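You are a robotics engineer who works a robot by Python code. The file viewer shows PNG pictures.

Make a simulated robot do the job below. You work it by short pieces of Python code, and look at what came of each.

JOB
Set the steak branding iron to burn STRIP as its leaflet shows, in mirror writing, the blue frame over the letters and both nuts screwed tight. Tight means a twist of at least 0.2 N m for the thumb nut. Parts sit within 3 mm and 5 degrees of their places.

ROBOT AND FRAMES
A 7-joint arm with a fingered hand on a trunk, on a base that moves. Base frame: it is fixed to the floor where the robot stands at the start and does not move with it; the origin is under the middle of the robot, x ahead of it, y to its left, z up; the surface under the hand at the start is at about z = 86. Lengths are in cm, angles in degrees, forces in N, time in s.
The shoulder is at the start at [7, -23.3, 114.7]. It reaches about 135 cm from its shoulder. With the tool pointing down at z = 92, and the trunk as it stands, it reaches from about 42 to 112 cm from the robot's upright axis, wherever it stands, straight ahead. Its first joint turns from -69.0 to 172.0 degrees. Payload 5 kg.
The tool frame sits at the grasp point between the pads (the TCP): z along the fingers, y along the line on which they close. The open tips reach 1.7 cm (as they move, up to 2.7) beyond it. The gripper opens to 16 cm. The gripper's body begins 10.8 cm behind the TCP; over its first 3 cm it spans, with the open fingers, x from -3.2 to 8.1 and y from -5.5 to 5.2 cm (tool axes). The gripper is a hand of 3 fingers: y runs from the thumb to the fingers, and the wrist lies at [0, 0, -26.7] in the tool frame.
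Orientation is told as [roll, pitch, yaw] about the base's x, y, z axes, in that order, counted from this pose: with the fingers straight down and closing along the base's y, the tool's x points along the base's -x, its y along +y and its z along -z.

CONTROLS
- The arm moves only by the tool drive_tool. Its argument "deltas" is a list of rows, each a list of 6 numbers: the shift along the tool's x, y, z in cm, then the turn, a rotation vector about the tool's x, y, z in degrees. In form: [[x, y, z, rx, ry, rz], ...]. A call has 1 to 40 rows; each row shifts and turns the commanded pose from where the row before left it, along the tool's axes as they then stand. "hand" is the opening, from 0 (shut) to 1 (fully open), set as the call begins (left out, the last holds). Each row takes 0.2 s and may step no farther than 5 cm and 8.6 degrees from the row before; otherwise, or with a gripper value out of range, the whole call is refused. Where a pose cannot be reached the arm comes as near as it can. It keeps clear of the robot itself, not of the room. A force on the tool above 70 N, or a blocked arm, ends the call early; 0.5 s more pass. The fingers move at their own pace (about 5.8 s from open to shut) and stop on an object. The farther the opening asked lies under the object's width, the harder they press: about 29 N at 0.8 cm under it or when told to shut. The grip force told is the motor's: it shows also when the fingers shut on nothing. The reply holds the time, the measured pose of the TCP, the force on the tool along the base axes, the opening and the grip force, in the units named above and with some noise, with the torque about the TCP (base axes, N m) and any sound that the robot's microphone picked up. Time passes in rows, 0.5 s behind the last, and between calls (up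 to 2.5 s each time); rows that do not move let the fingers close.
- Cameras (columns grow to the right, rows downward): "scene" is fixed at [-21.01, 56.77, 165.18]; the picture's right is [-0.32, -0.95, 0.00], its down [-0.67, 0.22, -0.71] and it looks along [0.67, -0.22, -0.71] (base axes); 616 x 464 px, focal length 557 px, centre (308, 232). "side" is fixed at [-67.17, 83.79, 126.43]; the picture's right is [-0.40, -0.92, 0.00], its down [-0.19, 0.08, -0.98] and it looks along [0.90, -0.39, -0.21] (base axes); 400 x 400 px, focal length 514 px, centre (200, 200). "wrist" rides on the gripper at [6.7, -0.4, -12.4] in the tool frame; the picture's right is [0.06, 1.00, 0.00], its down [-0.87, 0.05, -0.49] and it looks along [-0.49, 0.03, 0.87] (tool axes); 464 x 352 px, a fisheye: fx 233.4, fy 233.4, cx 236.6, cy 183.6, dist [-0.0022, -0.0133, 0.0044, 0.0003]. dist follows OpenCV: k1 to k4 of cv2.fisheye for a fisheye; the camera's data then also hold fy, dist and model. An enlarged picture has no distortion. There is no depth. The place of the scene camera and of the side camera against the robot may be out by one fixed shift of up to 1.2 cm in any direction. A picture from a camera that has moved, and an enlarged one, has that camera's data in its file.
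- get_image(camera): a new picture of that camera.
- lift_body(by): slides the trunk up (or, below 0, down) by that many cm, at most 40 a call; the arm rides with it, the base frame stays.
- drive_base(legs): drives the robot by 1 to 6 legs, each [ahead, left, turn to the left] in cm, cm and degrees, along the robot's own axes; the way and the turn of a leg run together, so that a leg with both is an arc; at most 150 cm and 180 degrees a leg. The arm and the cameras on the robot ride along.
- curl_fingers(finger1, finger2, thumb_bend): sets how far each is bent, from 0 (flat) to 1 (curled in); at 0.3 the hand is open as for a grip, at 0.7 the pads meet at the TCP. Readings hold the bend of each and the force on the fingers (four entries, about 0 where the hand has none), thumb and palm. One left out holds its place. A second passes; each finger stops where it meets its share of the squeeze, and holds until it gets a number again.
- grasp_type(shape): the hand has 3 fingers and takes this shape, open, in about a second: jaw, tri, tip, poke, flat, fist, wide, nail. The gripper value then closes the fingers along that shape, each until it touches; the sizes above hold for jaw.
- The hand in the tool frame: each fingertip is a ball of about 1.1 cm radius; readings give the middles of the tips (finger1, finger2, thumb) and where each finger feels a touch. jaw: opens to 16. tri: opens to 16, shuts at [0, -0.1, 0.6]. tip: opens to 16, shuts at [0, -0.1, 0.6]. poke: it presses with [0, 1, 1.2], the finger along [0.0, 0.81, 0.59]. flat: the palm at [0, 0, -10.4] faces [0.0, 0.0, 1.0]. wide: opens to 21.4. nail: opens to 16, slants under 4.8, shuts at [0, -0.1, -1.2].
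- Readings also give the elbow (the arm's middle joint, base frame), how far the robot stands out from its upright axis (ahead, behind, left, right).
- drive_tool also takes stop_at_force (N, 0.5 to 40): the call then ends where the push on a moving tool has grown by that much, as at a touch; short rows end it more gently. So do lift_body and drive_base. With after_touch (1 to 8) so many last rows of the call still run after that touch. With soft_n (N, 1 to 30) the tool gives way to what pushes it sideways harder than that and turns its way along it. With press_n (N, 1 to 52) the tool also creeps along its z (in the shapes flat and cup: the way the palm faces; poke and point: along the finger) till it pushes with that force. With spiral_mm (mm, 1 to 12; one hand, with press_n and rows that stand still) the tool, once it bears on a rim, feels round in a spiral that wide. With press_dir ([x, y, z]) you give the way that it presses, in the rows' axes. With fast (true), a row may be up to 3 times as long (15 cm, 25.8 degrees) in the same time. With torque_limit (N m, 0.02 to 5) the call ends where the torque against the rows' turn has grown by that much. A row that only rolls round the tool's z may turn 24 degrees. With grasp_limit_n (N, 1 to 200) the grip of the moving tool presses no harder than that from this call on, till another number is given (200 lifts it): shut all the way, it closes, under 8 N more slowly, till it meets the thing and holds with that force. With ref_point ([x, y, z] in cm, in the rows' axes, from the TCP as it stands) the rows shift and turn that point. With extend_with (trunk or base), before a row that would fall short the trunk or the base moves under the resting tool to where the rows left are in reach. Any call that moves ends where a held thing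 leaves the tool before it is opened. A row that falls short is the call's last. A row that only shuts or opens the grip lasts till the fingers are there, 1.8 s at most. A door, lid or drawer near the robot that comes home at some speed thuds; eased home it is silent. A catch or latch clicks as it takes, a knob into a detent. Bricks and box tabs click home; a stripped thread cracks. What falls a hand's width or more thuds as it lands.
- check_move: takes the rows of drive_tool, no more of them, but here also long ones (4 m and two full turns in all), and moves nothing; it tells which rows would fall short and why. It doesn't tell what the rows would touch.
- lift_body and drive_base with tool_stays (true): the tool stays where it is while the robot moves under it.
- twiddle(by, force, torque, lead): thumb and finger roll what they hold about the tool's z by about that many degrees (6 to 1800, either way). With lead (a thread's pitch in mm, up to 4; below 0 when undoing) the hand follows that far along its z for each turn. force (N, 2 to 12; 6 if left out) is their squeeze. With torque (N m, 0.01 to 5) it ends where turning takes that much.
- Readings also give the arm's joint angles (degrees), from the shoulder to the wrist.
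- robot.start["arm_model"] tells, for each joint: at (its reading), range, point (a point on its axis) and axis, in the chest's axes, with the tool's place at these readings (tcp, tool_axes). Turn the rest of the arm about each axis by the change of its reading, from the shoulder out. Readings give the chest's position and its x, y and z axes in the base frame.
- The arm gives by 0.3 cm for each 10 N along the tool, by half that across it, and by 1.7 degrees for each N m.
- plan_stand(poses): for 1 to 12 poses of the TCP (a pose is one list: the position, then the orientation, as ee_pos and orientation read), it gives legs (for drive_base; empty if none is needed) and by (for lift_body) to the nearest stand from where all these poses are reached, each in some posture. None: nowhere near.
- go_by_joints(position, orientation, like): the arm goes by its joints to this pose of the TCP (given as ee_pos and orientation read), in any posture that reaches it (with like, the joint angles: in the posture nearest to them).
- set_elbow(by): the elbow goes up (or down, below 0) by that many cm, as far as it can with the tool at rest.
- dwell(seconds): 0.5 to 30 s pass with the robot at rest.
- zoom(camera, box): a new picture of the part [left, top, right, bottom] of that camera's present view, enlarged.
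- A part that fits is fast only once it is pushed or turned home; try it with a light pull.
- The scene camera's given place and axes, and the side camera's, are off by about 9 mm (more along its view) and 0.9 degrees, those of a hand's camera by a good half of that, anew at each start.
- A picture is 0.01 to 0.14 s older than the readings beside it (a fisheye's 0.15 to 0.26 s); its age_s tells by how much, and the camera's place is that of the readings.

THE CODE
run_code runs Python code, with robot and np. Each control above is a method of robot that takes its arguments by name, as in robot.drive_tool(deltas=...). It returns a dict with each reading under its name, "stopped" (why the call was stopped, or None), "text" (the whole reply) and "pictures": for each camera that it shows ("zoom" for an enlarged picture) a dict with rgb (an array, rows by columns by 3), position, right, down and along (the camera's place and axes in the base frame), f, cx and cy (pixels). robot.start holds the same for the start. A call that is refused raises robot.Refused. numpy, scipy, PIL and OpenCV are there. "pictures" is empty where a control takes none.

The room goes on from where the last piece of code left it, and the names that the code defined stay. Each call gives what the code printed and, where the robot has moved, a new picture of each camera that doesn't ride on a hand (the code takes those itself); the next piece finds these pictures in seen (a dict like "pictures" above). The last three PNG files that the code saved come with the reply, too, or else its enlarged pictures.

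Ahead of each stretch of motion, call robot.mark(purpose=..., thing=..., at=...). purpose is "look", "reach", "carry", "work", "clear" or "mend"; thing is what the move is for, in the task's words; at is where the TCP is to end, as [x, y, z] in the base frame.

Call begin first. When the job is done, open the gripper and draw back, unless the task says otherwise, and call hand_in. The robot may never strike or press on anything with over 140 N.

Request:
begin()

```text
The code runs in /workdir/runs/start0.
clock: 0.0
ee_pos: [28.44, 38.77, 110.97]
orientation: [0.0, 0.1, 0.1]
wrist_force: [-1.3, -0.4, -0.1]
wrist_torque: [0.0, 0.01, -0.02]
finger_gap: 15.98
grip_force: 0.0
shape: jaw
bend: [0.3, 0.3, 0.3]
finger forces: [0.1, 0.0, 0.0, 0.1, 0.1, 0.0]
fingertips: [[1.52, 8.93, 0.67], [-1.44, 9.0, 0.64], [-0.05, -9.22, 0.48]]
joint angles: [128.0, -20.1, -72.4, 102.7, -83.7, 34.8, 130.4]
elbow: [46.91, -0.28, 147.37]
trunk travel left (down, up): [-53.7, 40.3]
robot x, y, heading: [0.45, 0.14, -0.1]
stands out: [57.5, 28.0, 49.0, 32.1]
chest position: [0.38, 0.01, 114.6]
chest axes: [[1.0, 0.0, -0.003], [0.0, 1.0, -0.0004], [0.003, 0.0004, 1.0]]
at 0 s; pictures: scene, side
```

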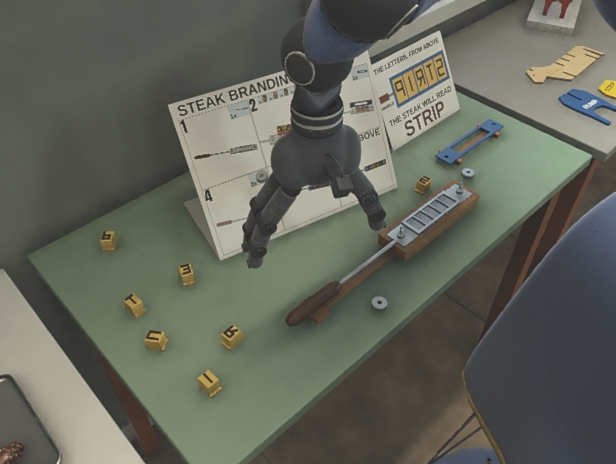

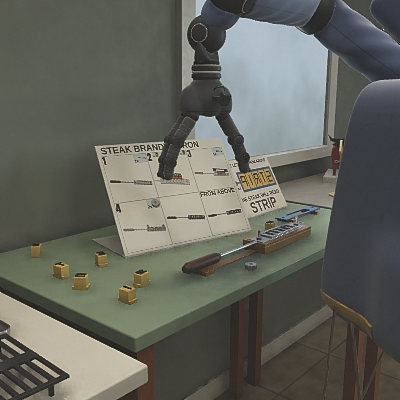

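```python
from PIL import Image
import json
print({k:v for k,v in robot.start.items() if k not in('pictures',)})
for k,p in robot.start['pictures'].items():
    print(k,{a:b for a,b in p.items() if a!='rgb'})
def save(p,name): Image.fromarray(np.asarray(p['rgb']).astype(np.uint8)).save(name)
z1=robot.zoom(camera='side',box=[85,130,255,270])['pictures']['zoom']; save(z1,'a.png')
print(z1['rgb'].shape,{a:b for a,b in z1.items() if a!='rgb'})
z2=robot.zoom(camera='scene',box=[360,20,480,160])['pictures']['zoom']; save(z2,'b.png')
w=robot.get_image(camera='wrist')['pictures']['wrist']; save(w,'c.png')
print({a:b for a,b in w.items() if a!='rgb'})
```

```text
{'stopped': None, 'text': 'clock: 0.0\nee_pos: [28.44, 38.77, 110.97]\norientation: [0.0, 0.1, 0.1]\nwrist_force: [-1.3, -0.4, -0.1]\nwrist_torque: [0.0, 0.01, -0.02]\nfinger_gap: 15.98\ngrip_force: 0.0\nshape: jaw\nbend: [0.3, 0.3, 0.3]\nfinger forces: [0.1, 0.0, 0.0, 0.1, 0.1, 0.0]\nfingertips: [[1.52, 8.93, 0.67], [-1.44, 9.0, 0.64], [-0.05, -9.22, 0.48]]\njoint angles: [128.0, -20.1, -72.4, 102.7, -83.7, 34.8, 130.4]\nelbow: [46.91, -0.28, 147.37]\ntrunk travel left (down, up): [-53.7, 40.3]\nrobot x, y, heading: [0.45, 0.14, -0.1]\nstands out: [57.5, 28.0, 49.0, 32.1]\nchest position: [0.38, 0.01, 114.6]\nchest axes: [[1.0, 0.0, -0.003], [0.0, 1.0, -0.0004], [0.003, 0.0004, 1.0]]', 'clock': 0.0, 'ee_pos': [28.44, 38.77, 110.97], 'orientation': [0.0, 0.1, 0.1], 'wrist_force': [-1.3, -0.4, -0.1], 'wrist_torque': [0.0, 0.01, -0.02], 'finger_gap': 15.98, 'grip_force': 0.0, 'shape': 'jaw', 'bend': [0.3, 0.3, 0.3], 'finger forces': [0.1, 0.0, 0.0, 0.1, 0.1, 0.0], 'fingertips': [[1.52, 8.93, 0.67], [-1.44, 9.0, 0.64], [-0.05, -9.22, 0.48]], 'joint angles': [128.0, -20.1, -72.4, 102.7, -83.7, 34.8, 130.4], 'elbow': [46.91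, -0.28, 147.37], 'trunk travel left (down, up)': [-53.7, 40.3], 'robot x, y, heading': [0.45, 0.14, -0.1], 'stands out': [57.5, 28.0, 49.0, 32.1], 'chest position': [0.38, 0.01, 114.6], 'chest axes': [[1.0, 0.0, -0.003], [0.0, 1.0, -0.0004], [0.003, 0.0004, 1.0]], 'arm_model': {'at': [127.99, -20.13, -72.42, 102.65, -83.68, 34.79, 130.36], 'range': [[-66.0, 170.0], [-23.0, 147.0], [-147.0, 147.0], [2.0, 144.0], [-84.0, 84.0], [-115.0, 115.0], [-172.0, 172.0]], 'point': [[6.65, -14.57, 0.07], [6.65, -23.37, 0.06], [19.09, -17.57, 9.84], [46.43, -0.67, 32.79], [23.52, 35.18, 31.01], [27.65, 38.66, 23.29], [27.68, 38.67, 17.79]], 'axis': [[0.0, -1.0, -0.0004], [0.618, 0.0003, -0.7862], [0.7382, 0.344, 0.5803], [-0.5074, -0.2838, 0.8136], [0.6229, 0.5317, 0.5739], [-0.6477, 0.7619, -0.0029], [0.005, 0.0005, -1.0]], 'slides': [False, False, False, False, False, False, False], 'tcp': [27.79, 38.68, -3.38], 'tool_axes': [[-1.0, -0.0001, -0.005], [-0.0001, 1.0, 0.0005], [0.005, 0.0005, -1.0]]}}
scene {'position': array([-21.01,  56.77, 165.18]), 'right': array([-0.316 , -0.9488,  0.    ]), 'down': array([-0.671 ,  0.2235, -0.707 ]), 'along': array([ 0.6708, -0.2234, -0.7072]), 'f': 557.0, 'cx': 308.0, 'cy': 232.0, 'age_s': 0.052}
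wrist {'position': array([ 21.85,  38.28, 123.43]), 'right': array([-0.0625,  0.9981,  0.    ]), 'down': array([0.8693, 0.0545, 0.4913]), 'along': array([ 0.4904,  0.0307, -0.871 ]), 'f': 233.4, 'cx': 236.6, 'cy': 183.6, 'fy': 233.4, 'dist': array([-0.0022, -0.0133,  0.0044,  0.0003]), 'model': 'fisheye', 'age_s': 0.229}
side {'position': array([-67.17,  83.79, 126.43]), 'right': array([-0.4014, -0.9159,  0.    ]), 'down': array([-0.1901,  0.0833, -0.9782]), 'along': array([ 0.896 , -0.3926, -0.2075]), 'f': 514.5, 'cx': 200.0, 'cy': 200.0, 'age_s': 0.03}
(400, 400, 3) {'position': array([-67.17,  83.79, 126.43]), 'right': array([-0.4014, -0.9159,  0.    ]), 'down': array([-0.1901,  0.0833, -0.9782]), 'along': array([ 0.896 , -0.3926, -0.2075]), 'f': 1210.7, 'cx': 270.6, 'cy': 200.0, 'age_s': 0.03}
{'position': array([ 21.85,  38.28, 123.43]), 'right': array([-0.0625,  0.9981,  0.    ]), 'down': array([0.8693, 0.0545, 0.4913]), 'along': array([ 0.4904,  0.0307, -0.871 ]), 'f': 233.4, 'cx': 236.6, 'cy': 183.6, 'fy': 233.4, 'dist': array([-0.0022, -0.0133,  0.0044,  0.0003]), 'model': 'fisheye', 'age_s': 0.229}
at 0 s; pictures: a.png, b.png, c.png
```

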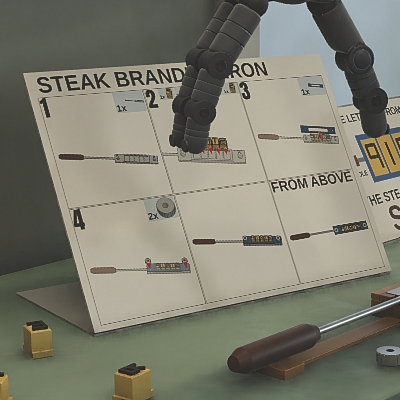

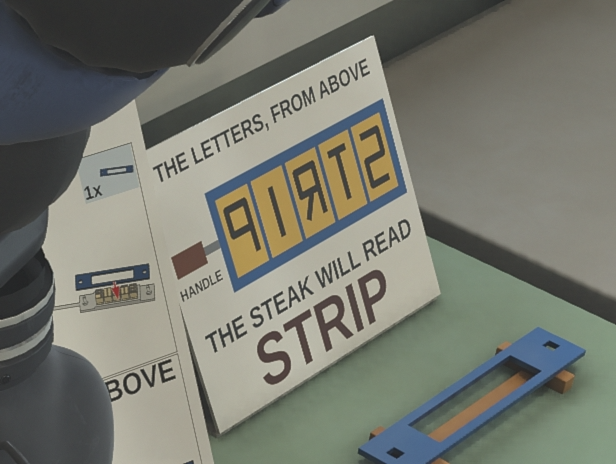

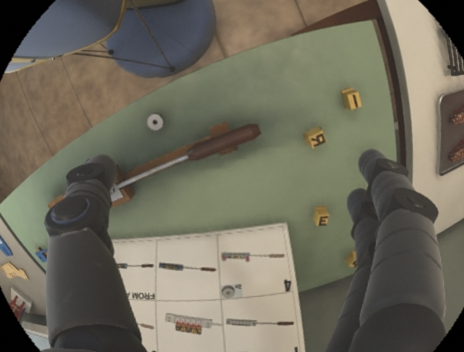

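```python
def Z(cam,box,name=None):
    p=robot.zoom(camera=cam,box=box)['pictures']['zoom']
    if name: save(p,name)
    return p
za=Z('scene',[85,215,255,343],'a.png')
zb=Z('scene',[135,310,265,408],'b.png')
zc=Z('scene',[365,160,505,265],'c.png')
for z in (za,zb,zc): print(z['rgb'].shape,z['f'],z['cx'],z['cy'])
```

```text
(464, 616, 3) 2018.3 808.0 61.7
(464, 616, 3) 2637.3 819.3 -369.3
(464, 616, 3) 2450.8 -250.8 317.8
at 0 s; pictures: a.png, b.png, c.png
```

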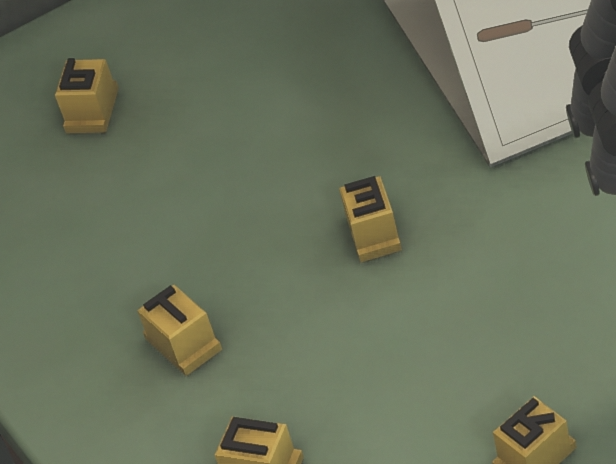

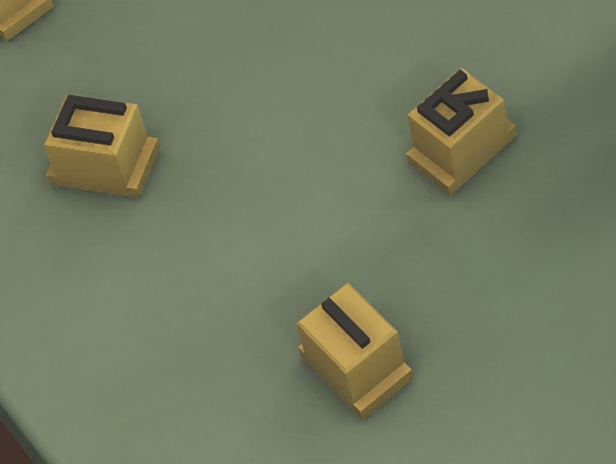

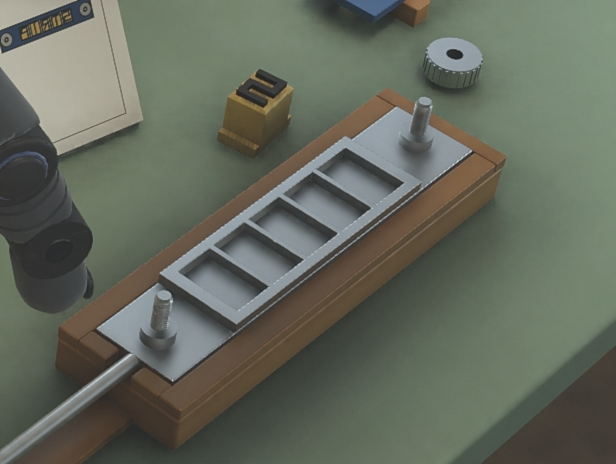

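```python
z=Z('side',[140,140,235,235],'a.png')
z=Z('scene',[425,110,515,178],'b.png')
z=Z('wrist',[100,215,310,352],'c.png')
```

```text
at 0 s; pictures: a.png, b.png, c.png
```

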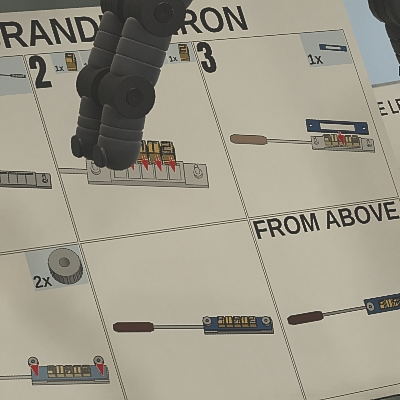

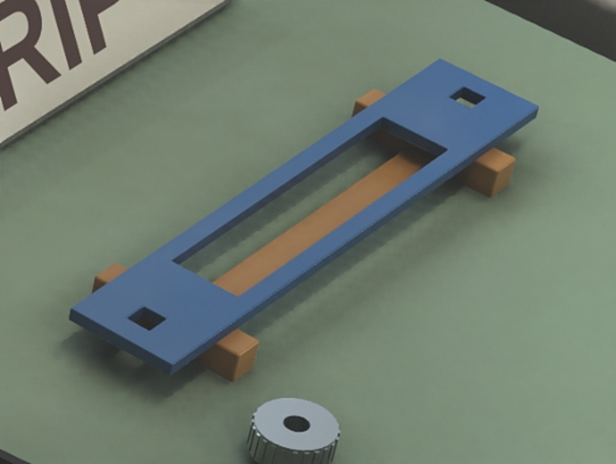

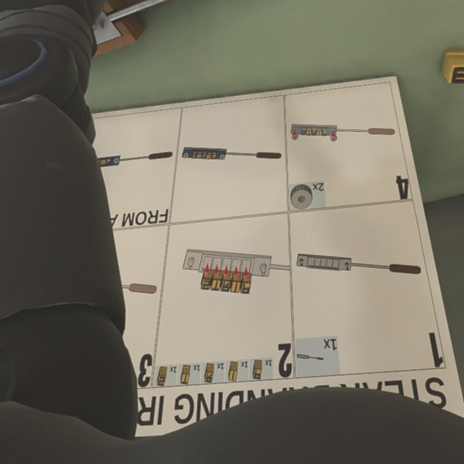

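```python
z=Z('side',[245,190,325,270],'a.png')
z=Z('side',[20,220,160,320],'b.png')
z=Z('scene',[165,60,400,260],'c.png')
```

```text
at 0 s; pictures: a.png, b.png, c.png
```

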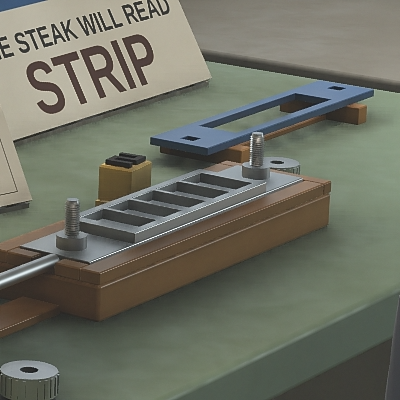

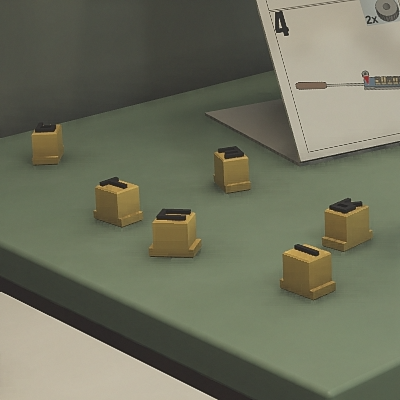

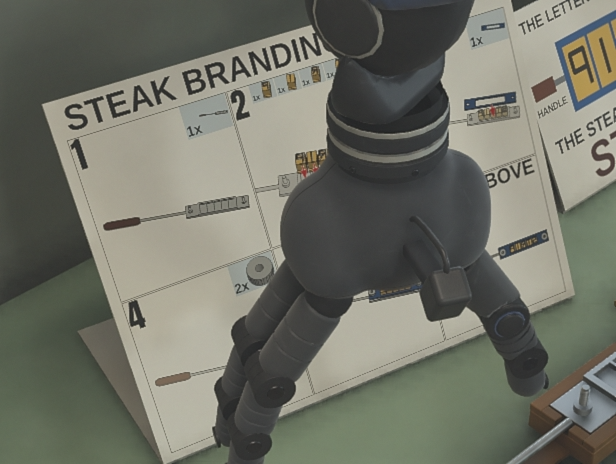

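```python
import cv2, pickle
from scipy.spatial.transform import Rotation as Rot
from scipy.optimize import least_squares
np.set_printoptions(precision=3,suppress=True,linewidth=160)
def ray(p,u,v):
    x=(u-p['cx'])/p['f']; y=(v-p['cy'])/p.get('fy',p['f'])
    if p.get('model')=='fisheye':
        thd=np.hypot(x,y); th=thd; k=p['dist']
        for i in range(20):
            th=thd/(1+k[0]*th**2+k[1]*th**4+k[2]*th**6+k[3]*th**8)
        d=np.array([x/thd*np.sin(th),y/thd*np.sin(th),np.cos(th)])
    else:
        d=np.array([x,y,1.]); d/=np.linalg.norm(d)
    return np.array(p['position']), d[0]*np.array(p['right'])+d[1]*np.array(p['down'])+d[2]*np.array(p['along'])
def onz(p,u,v,z):
    o,d=ray(p,u,v); return o+d*(z-o[2])/d[2]
def proj(p,X):
    X=np.atleast_2d(X)-p['position']
    c=np.stack([X@p['right'],X@p['down'],X@p['along']],1)
    if p.get('model')=='fisheye':
        r=np.hypot(c[:,0],c[:,1]); th=np.arctan2(r,c[:,2]);k=p['dist']
        thd=th*(1+k[0]*th**2+k[1]*th**4+k[2]*th**6+k[3]*th**8)
        return np.stack([p['cx']+p['f']*thd*c[:,0]/r,p['cy']+p['f']*thd*c[:,1]/r],1)
    return np.stack([p['cx']+p['f']*c[:,0]/c[:,2],p['cy']+p['f']*c[:,1]/c[:,2]],1)
def tri(*obs):
    A=np.zeros((3,3));b=np.zeros(3);rs=[ray(*o) for o in obs]
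    for o,d in rs:
        d=d/np.linalg.norm(d);M=np.eye(3)-np.outer(d,d);A+=M;b+=M@o
    X=np.linalg.solve(A,b)
    return X,[round(float(np.linalg.norm(np.cross(X-o,d))),2) for o,d in rs]
def big(p,name,s=2,grid=None):
    im=cv2.resize(np.asarray(p['rgb']).astype(np.uint8),None,fx=s,fy=s,interpolation=cv2.INTER_CUBIC)
    Image.fromarray(im).save(name)
sc_head=Z('scene',[380,170,483,248]); big(sc_head,'a.png')
sd_head=Z('side',[246,200,313,267]); big(sd_head,'b.png')
for z in (sc_head,sd_head): print(z['rgb'].shape,z['f'],z['cx'],z['cy'])
```

```text
(464, 616, 3) 3313.5 -426.7 368.8
(400, 400, 3) 3071.9 -274.6 0.0
at 0 s; pictures: a.png, b.png
```

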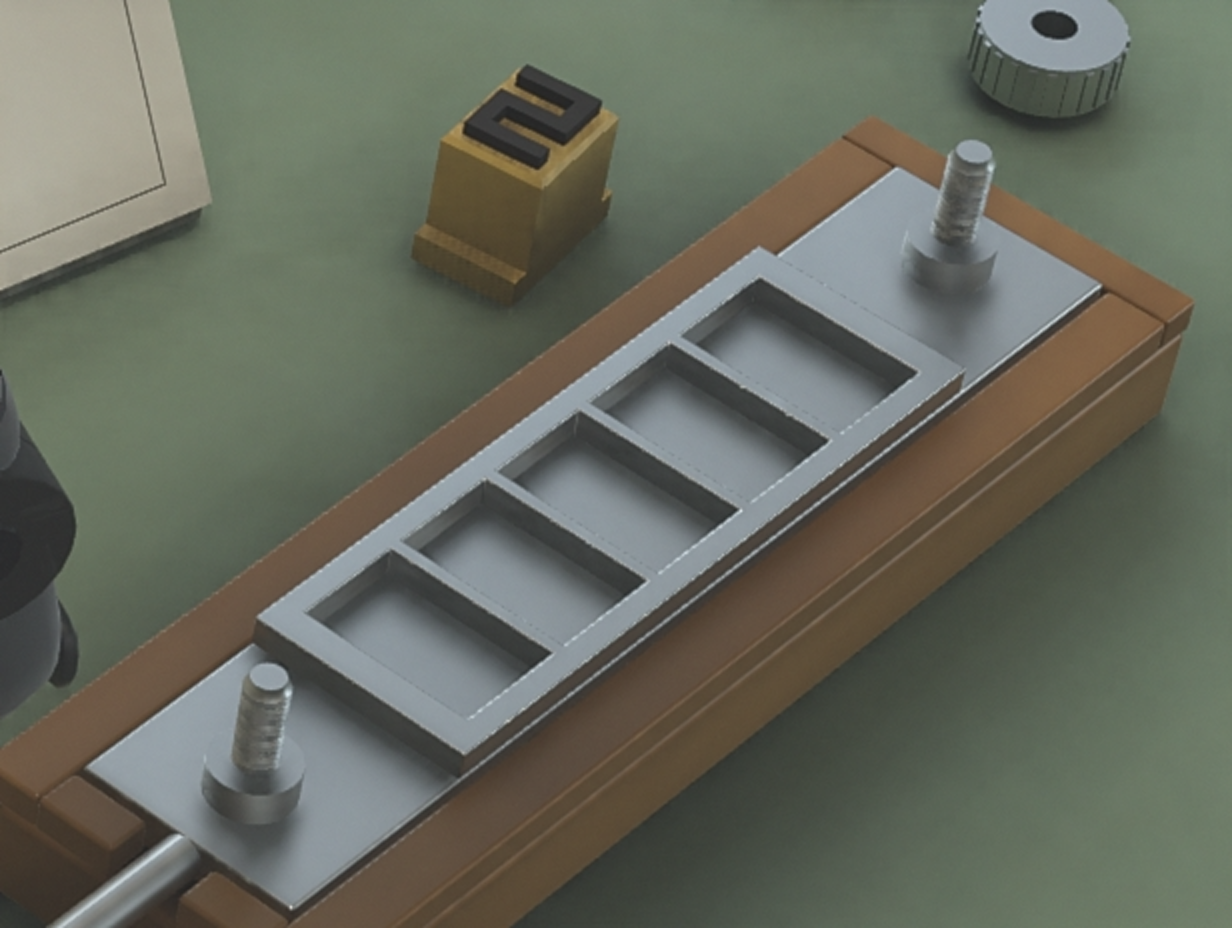

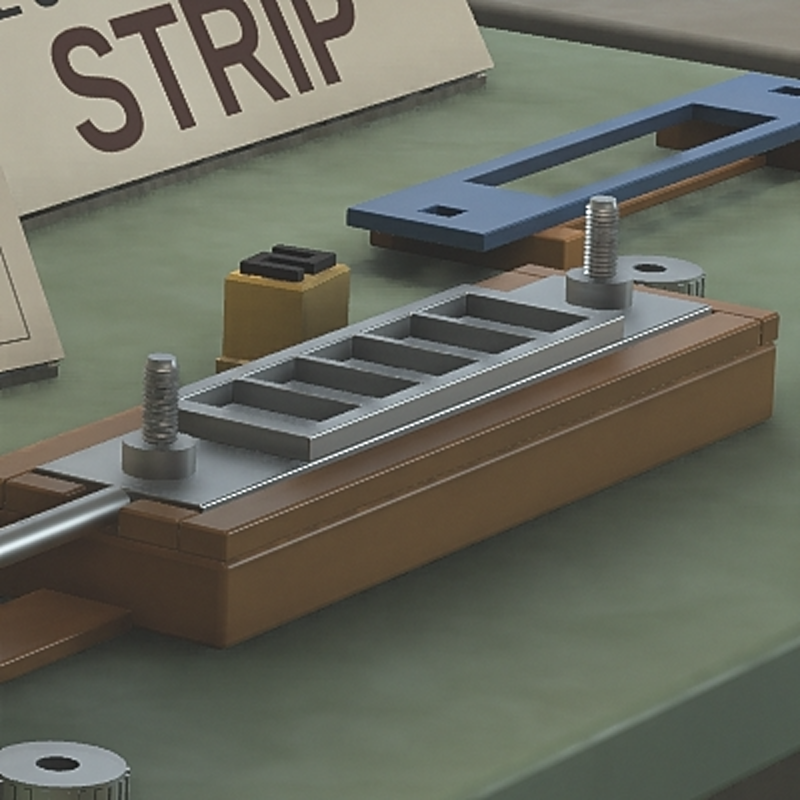

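```python
def T2(a,ua,b,ub,s=2): return tri((a,ua[0]/s,ua[1]/s),(b,ub[0]/s,ub[1]/s))
pairs={'stud1':((267,677),(162,357)),'stud2':((973,152),(603,200)),
'rimA':((259,617),(179,404)),'rimB':((464,757),(309,436)),'rimC':((964,372),(624,316)),'rimD':((760,246),(468,285)),
'plA':((85,768),(38,469)),'plB':((291,908),(201,508)),'plC':((1102,287),(711,309)),
'woodC':((1194,303),(779,314)),'woodCb':((1162,411),(772,417)),'nutB':((1054,24),(649,268)),'Stop':((541,185),(308,291))}
P={}
for k,(a,b) in pairs.items():
    P[k],e=T2(sc_head,a,sd_head,b); print(k,P[k],e)
print(np.linalg.norm(P['stud1']-P['stud2']))
sc0=robot.start['pictures']['scene']; sd0=robot.start['pictures']['side']; w0=robot.start['pictures']['wrist']
for n,uv in dict(P=(108,238),E=(185,269),T=(131,301),U=(155,336),R=(231,332),I=(208,378),S=(424,180),nutA=(379,301),nutB=(468,172),fr=(470,142)).items():
    print(n,onz(sc0,*uv,88.5))
for uv in [(28,257),(592,158),(460,95),(220,259),(397,188),(392,152),(459,110),(185,204)]: print(uv,onz(sc0,*uv,86))
print(T2(sc0,(168,104),sd0,(95,146),1),T2(sc0,(366,50),sd0,(222,140),1),T2(sc0,(440,31),sd0,(266,155),1))
print(onz(sd0,136,339,86))
big(w0,'a.png',3)
```

```text
stud1 [45.544 16.504 90.798] [0.78, 0.78]
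stud2 [53.417 -0.477 90.953] [0.93, 0.93]
rimA [48.59  14.598 88.721] [0.47, 0.47]
rimB [44.544 13.261 88.904] [0.82, 0.82]
rimC [50.202  1.05  88.999] [0.9, 0.9]
rimD [54.348  2.722 88.921] [0.89, 0.89]
plA [46.935 18.769 88.123] [0.79, 0.79]
plB [43.01  16.926 88.099] [0.79, 0.79]
plC [52.062 -2.817 88.323] [0.95, 0.95]
woodC [51.225 -4.187 88.262] [0.94, 0.94]
woodCb [51.282 -4.192 85.661] [0.96, 0.96]
nutB [60.179 -6.748 87.023] [1.02, 1.02]
Stop [57.829  5.079 88.163] [0.87, 0.87]
18.717293400328373
P [62.345 69.609 88.5  ]
E [49.757 56.868 88.5  ]
T [45.377 66.977 88.5  ]
U [36.766 63.984 88.5  ]
R [33.597 51.979 88.5  ]
I [26.385 57.245 88.5  ]
S [58.832  3.928 88.5  ]
nutA [31.803 26.219 88.5  ]
nutB [58.254 -6.419 88.5  ]
fr [ 67.871 -12.475  88.5  ]
(28, 257) [64.664 85.015 86.   ]
(592, 158) [ 56.305 -38.367  86.   ]
(460, 95) [ 90.284 -23.002  86.   ]
(220, 259) [52.481 50.078 86.   ]
(397, 188) [60.84   9.037 86.   ]
(392, 152) [73.056  4.661 86.   ]
(459, 110) [ 83.939 -19.145  86.   ]
(185, 204) [70.271 53.809 86.   ]
(array([ 67.999,  53.955, 111.947]), [0.82, 0.82]) (array([ 75.991,  12.839, 111.511]), [0.72, 0.72]) (array([ 93.46 , -14.086, 103.676]), [1.18, 1.18])
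[ 9.493 61.837 86.   ]
at 0 s; pictures: a.png
```

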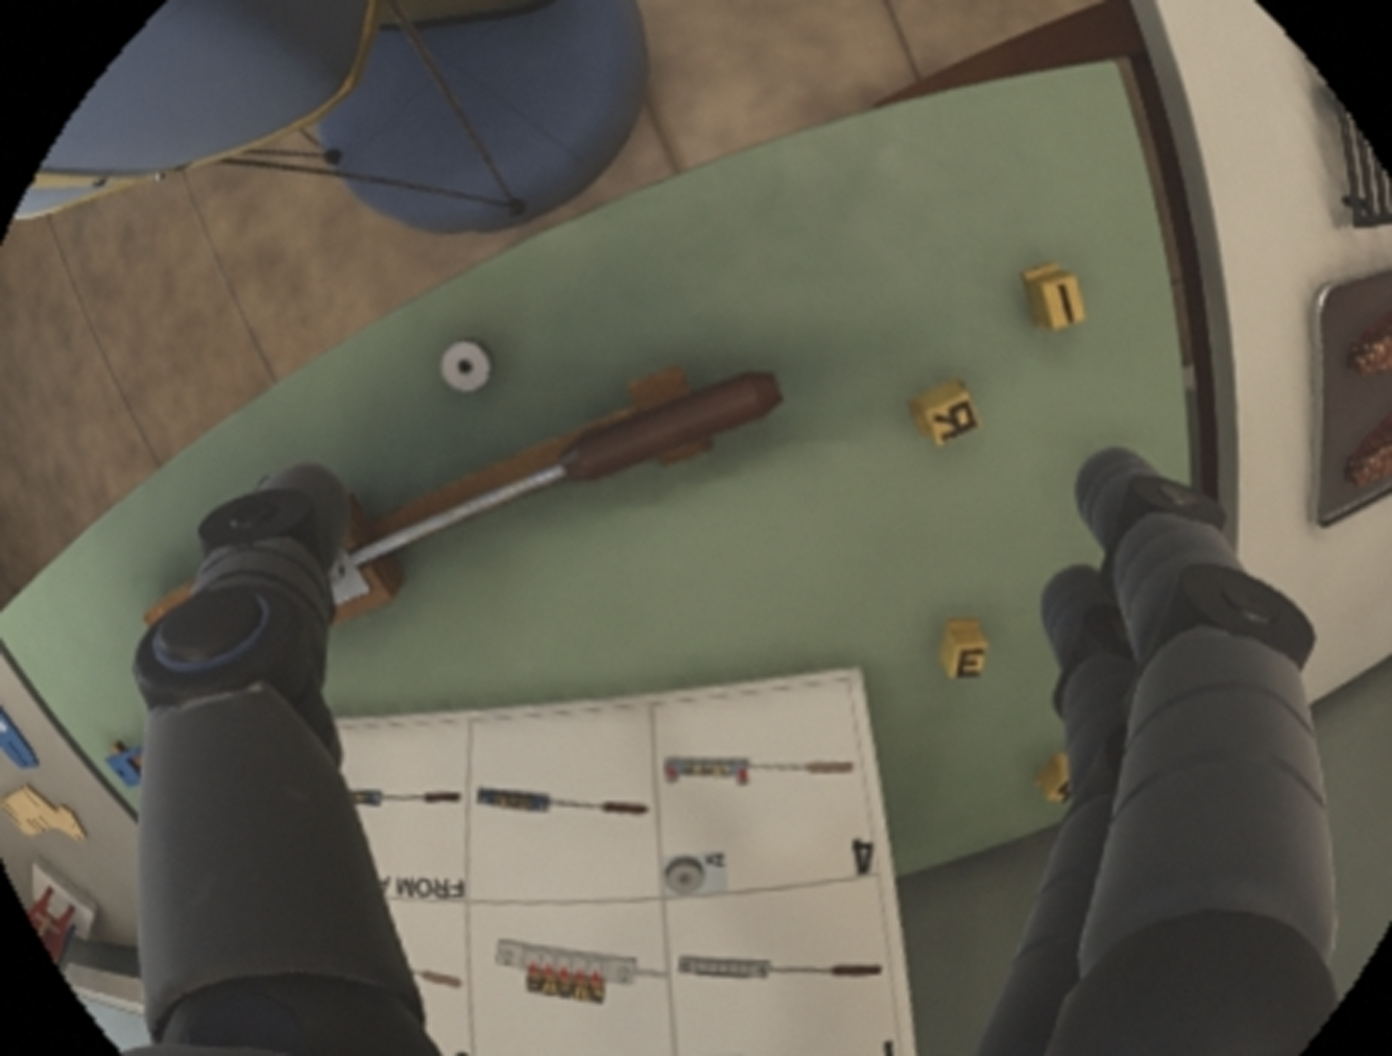

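```python
pk=[[(304,613),(391,549),(553,653),(467,720)],[(401,542),(485,479),(648,581),(565,646)],[(497,472),(579,410),(740,509),(660,573)],[(590,403),(671,342),(830,440),(751,502)],[(681,336),(759,277),(918,372),(840,433)]]
for q in pk:
    X=np.array([onz(sc_head,u/2,v/2,89.2) for u,v in q]); c=X.mean(0)
    e=[X[(i+1)%4]-X[i] for i in range(4)]
    print(c,[round(np.linalg.norm(a),2) for a in e],[round(np.degrees(np.arctan2(a[1],a[0])),1) for a in e])
def Zc(cam,c,h):
    asp={'scene':616/464,'side':1,'wrist':1}[cam]
    return Z(cam,[c[0]-h*asp,c[1]-h,c[0]+h*asp,c[1]+h])
LZ={}
for n,uv in dict(P=(108,240),T=(134,305),R=(231,336),I=(210,383),S=(424,184),U=(156,340)).items():
    LZ[n]=Zc('scene',uv,19)
def sheet(ps,name,cols=2,s=1):
    ims=[np.asarray(p['rgb'] if isinstance(p,dict) else p).astype(np.uint8) for p in ps]
    while len(ims)%cols: ims.append(np.zeros_like(ims[0]))
    im=np.vstack([np.hstack(ims[i:i+cols]) for i in range(0,len(ims),cols)])
    if s!=1: im=cv2.resize(im,None,fx=s,fy=s,interpolation=cv2.INTER_CUBIC)
    Image.fromarray(im).save(name)
sheet([LZ[k] for k in 'PTRI'],'a.png')
sheet([LZ[k] for k in 'SU'],'b.png')
LS={}
for n,uv in dict(P=(36,250),T=(61,270),R=(142,278),I=(127,294),S=(270,226),U=(81,281)).items():
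    LS[n]=Zc('side',uv,16)
sheet([LS[k] for k in 'PTRISU'],'c.png',3)
print(LZ['P']['f'],LS['P']['f'],LZ['P']['rgb'].shape)
```

```text
[46.696 11.969 89.2  ] [np.float64(2.25), np.float64(3.41), np.float64(2.26), np.float64(3.43)] [np.float64(-65.3), np.float64(-155.3), np.float64(115.3), np.float64(24.6)]
[47.745  9.687 89.2  ] [np.float64(2.24), np.float64(3.43), np.float64(2.23), np.float64(3.43)] [np.float64(-64.8), np.float64(-155.1), np.float64(115.4), np.float64(25.1)]
[48.81  7.39 89.2 ] [np.float64(2.25), np.float64(3.39), np.float64(2.23), np.float64(3.41)] [np.float64(-64.6), np.float64(-155.2), np.float64(115.9), np.float64(25.2)]
[49.874  5.107 89.2  ] [np.float64(2.27), np.float64(3.39), np.float64(2.23), np.float64(3.4)] [np.float64(-64.7), np.float64(-155.9), np.float64(115.4), np.float64(24.7)]
[50.93   2.839 89.2  ] [np.float64(2.23), np.float64(3.38), np.float64(2.24), np.float64(3.38)] [np.float64(-64.6), np.float64(-155.5), np.float64(115.4), np.float64(24.4)]
6801.4 6431.9 (464, 616, 3)
at 0 s; pictures: a.png, b.png, c.png
```

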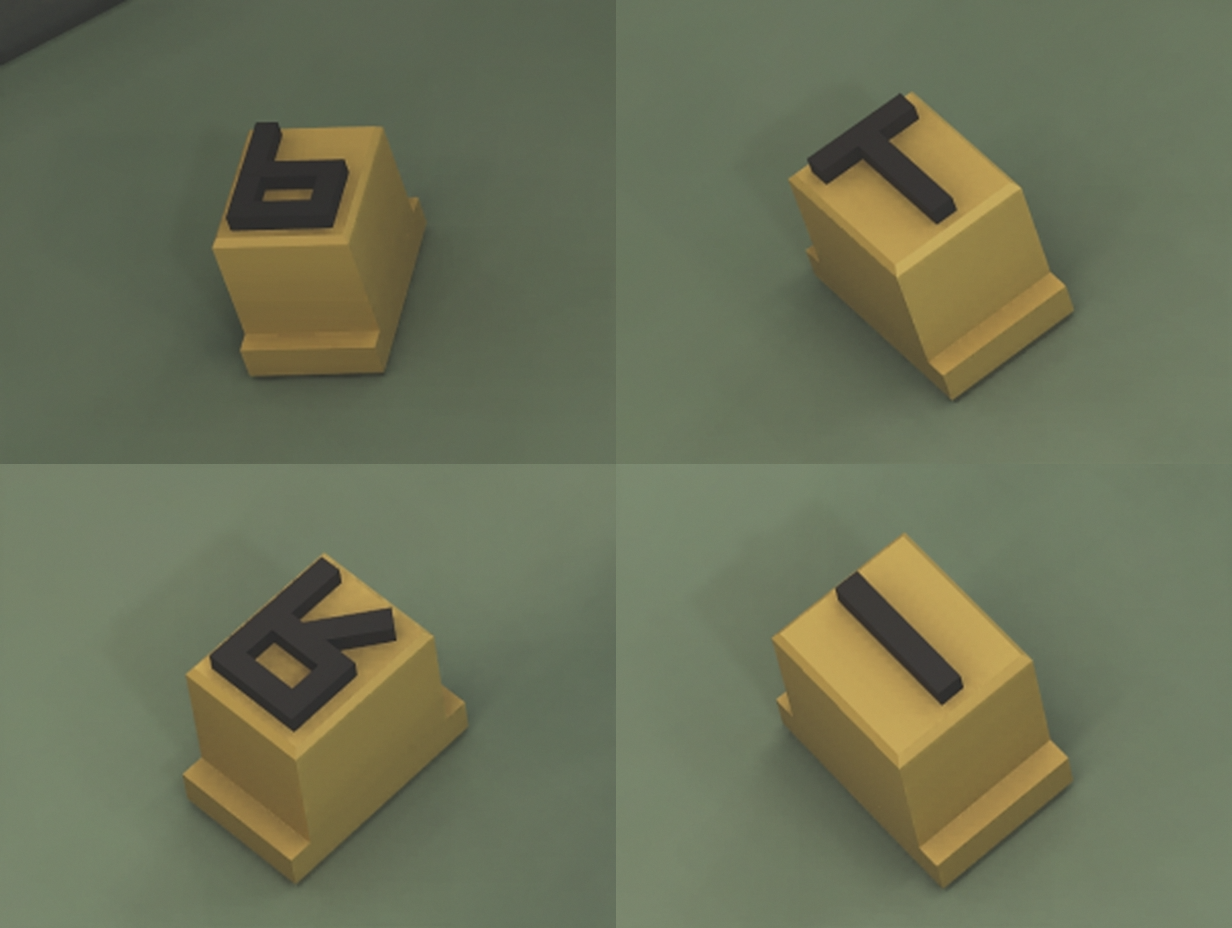

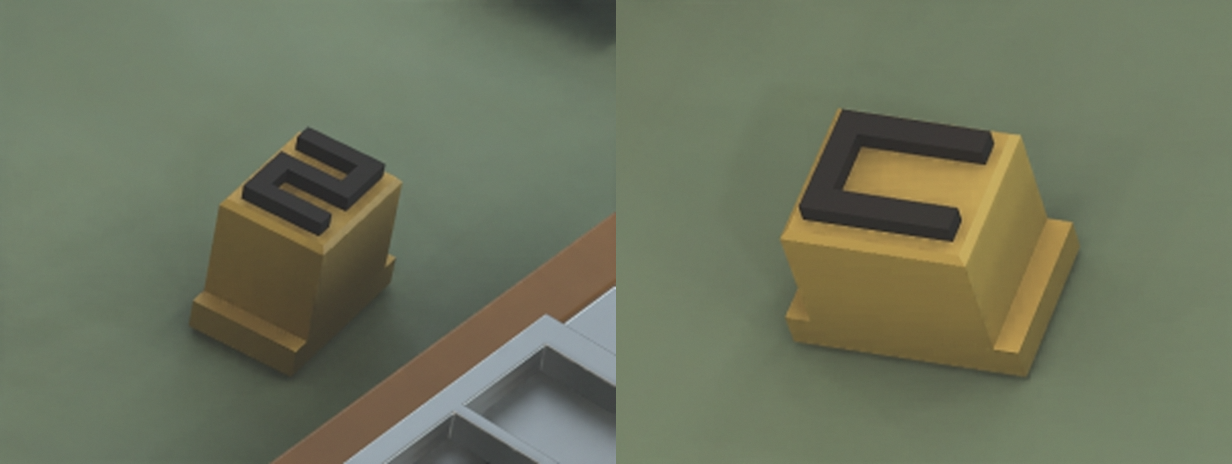

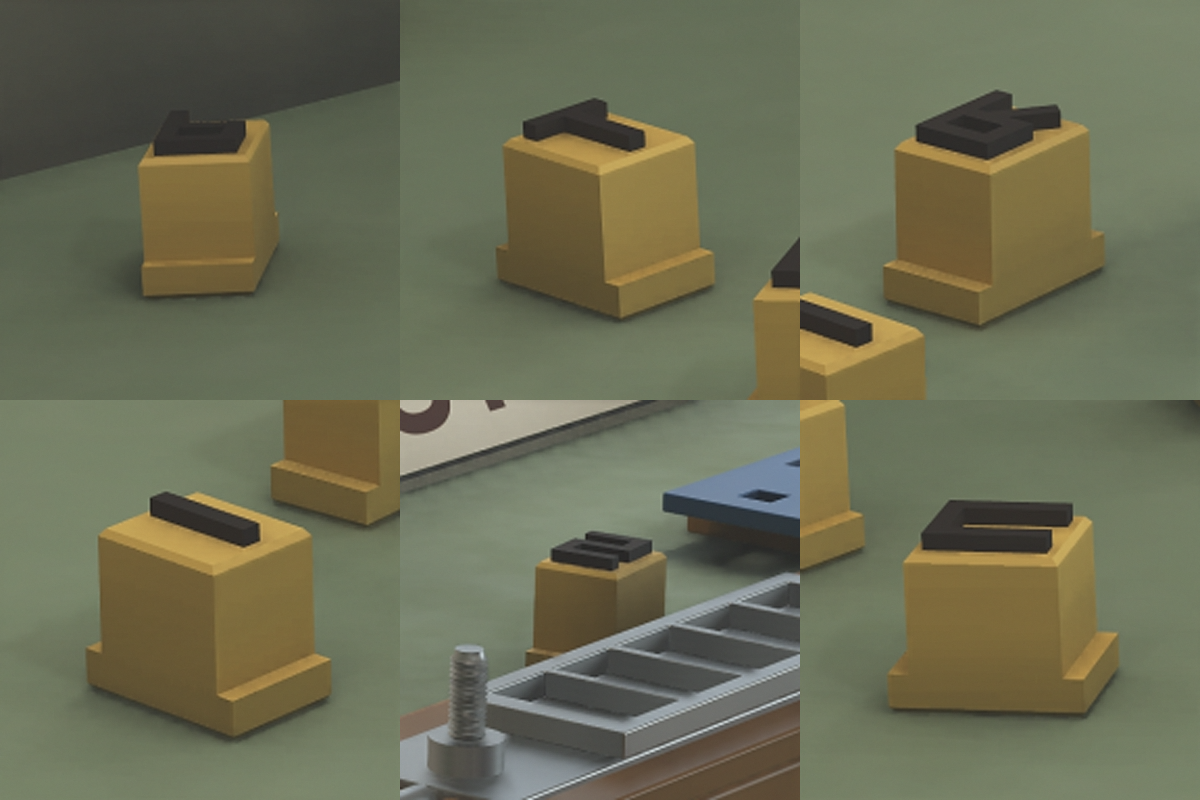

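```python
LW0={}
for n,uv in dict(R=(315,138),I=(351,99),E=(321,216),nutA=(155,122)).items():
    LW0[n]=Zc('wrist',uv,22)
sheet([LW0[k] for k in LW0],'a.png')
print({a:b for a,b in LW0['R'].items() if a!='rgb'},LW0['R']['rgb'].shape)
LZ['E']=Zc('scene',(186,274),19);LZ['nutA']=Zc('scene',(379,303),19);LZ['nutB']=Zc('scene',(468,174),19)
sheet([LZ[k] for k in ('E','nutA','nutB')],'b.png')
LS['E']=Zc('side',(101,259),16);LS['nutA']=Zc('side',(251,265),16)
sheet([LS[k] for k in ('E','nutA')],'c.png')
```

```text
{'position': array([ 21.85,  38.28, 123.43]), 'right': array([-0.062,  0.998,  0.   ]), 'down': array([0.869, 0.054, 0.491]), 'along': array([ 0.49 ,  0.031, -0.871]), 'f': 1731.0, 'cx': -392.4, 'cy': 597.6, 'age_s': 0.229} (464, 464, 3)
at 0 s; pictures: a.png, b.png, c.png
```

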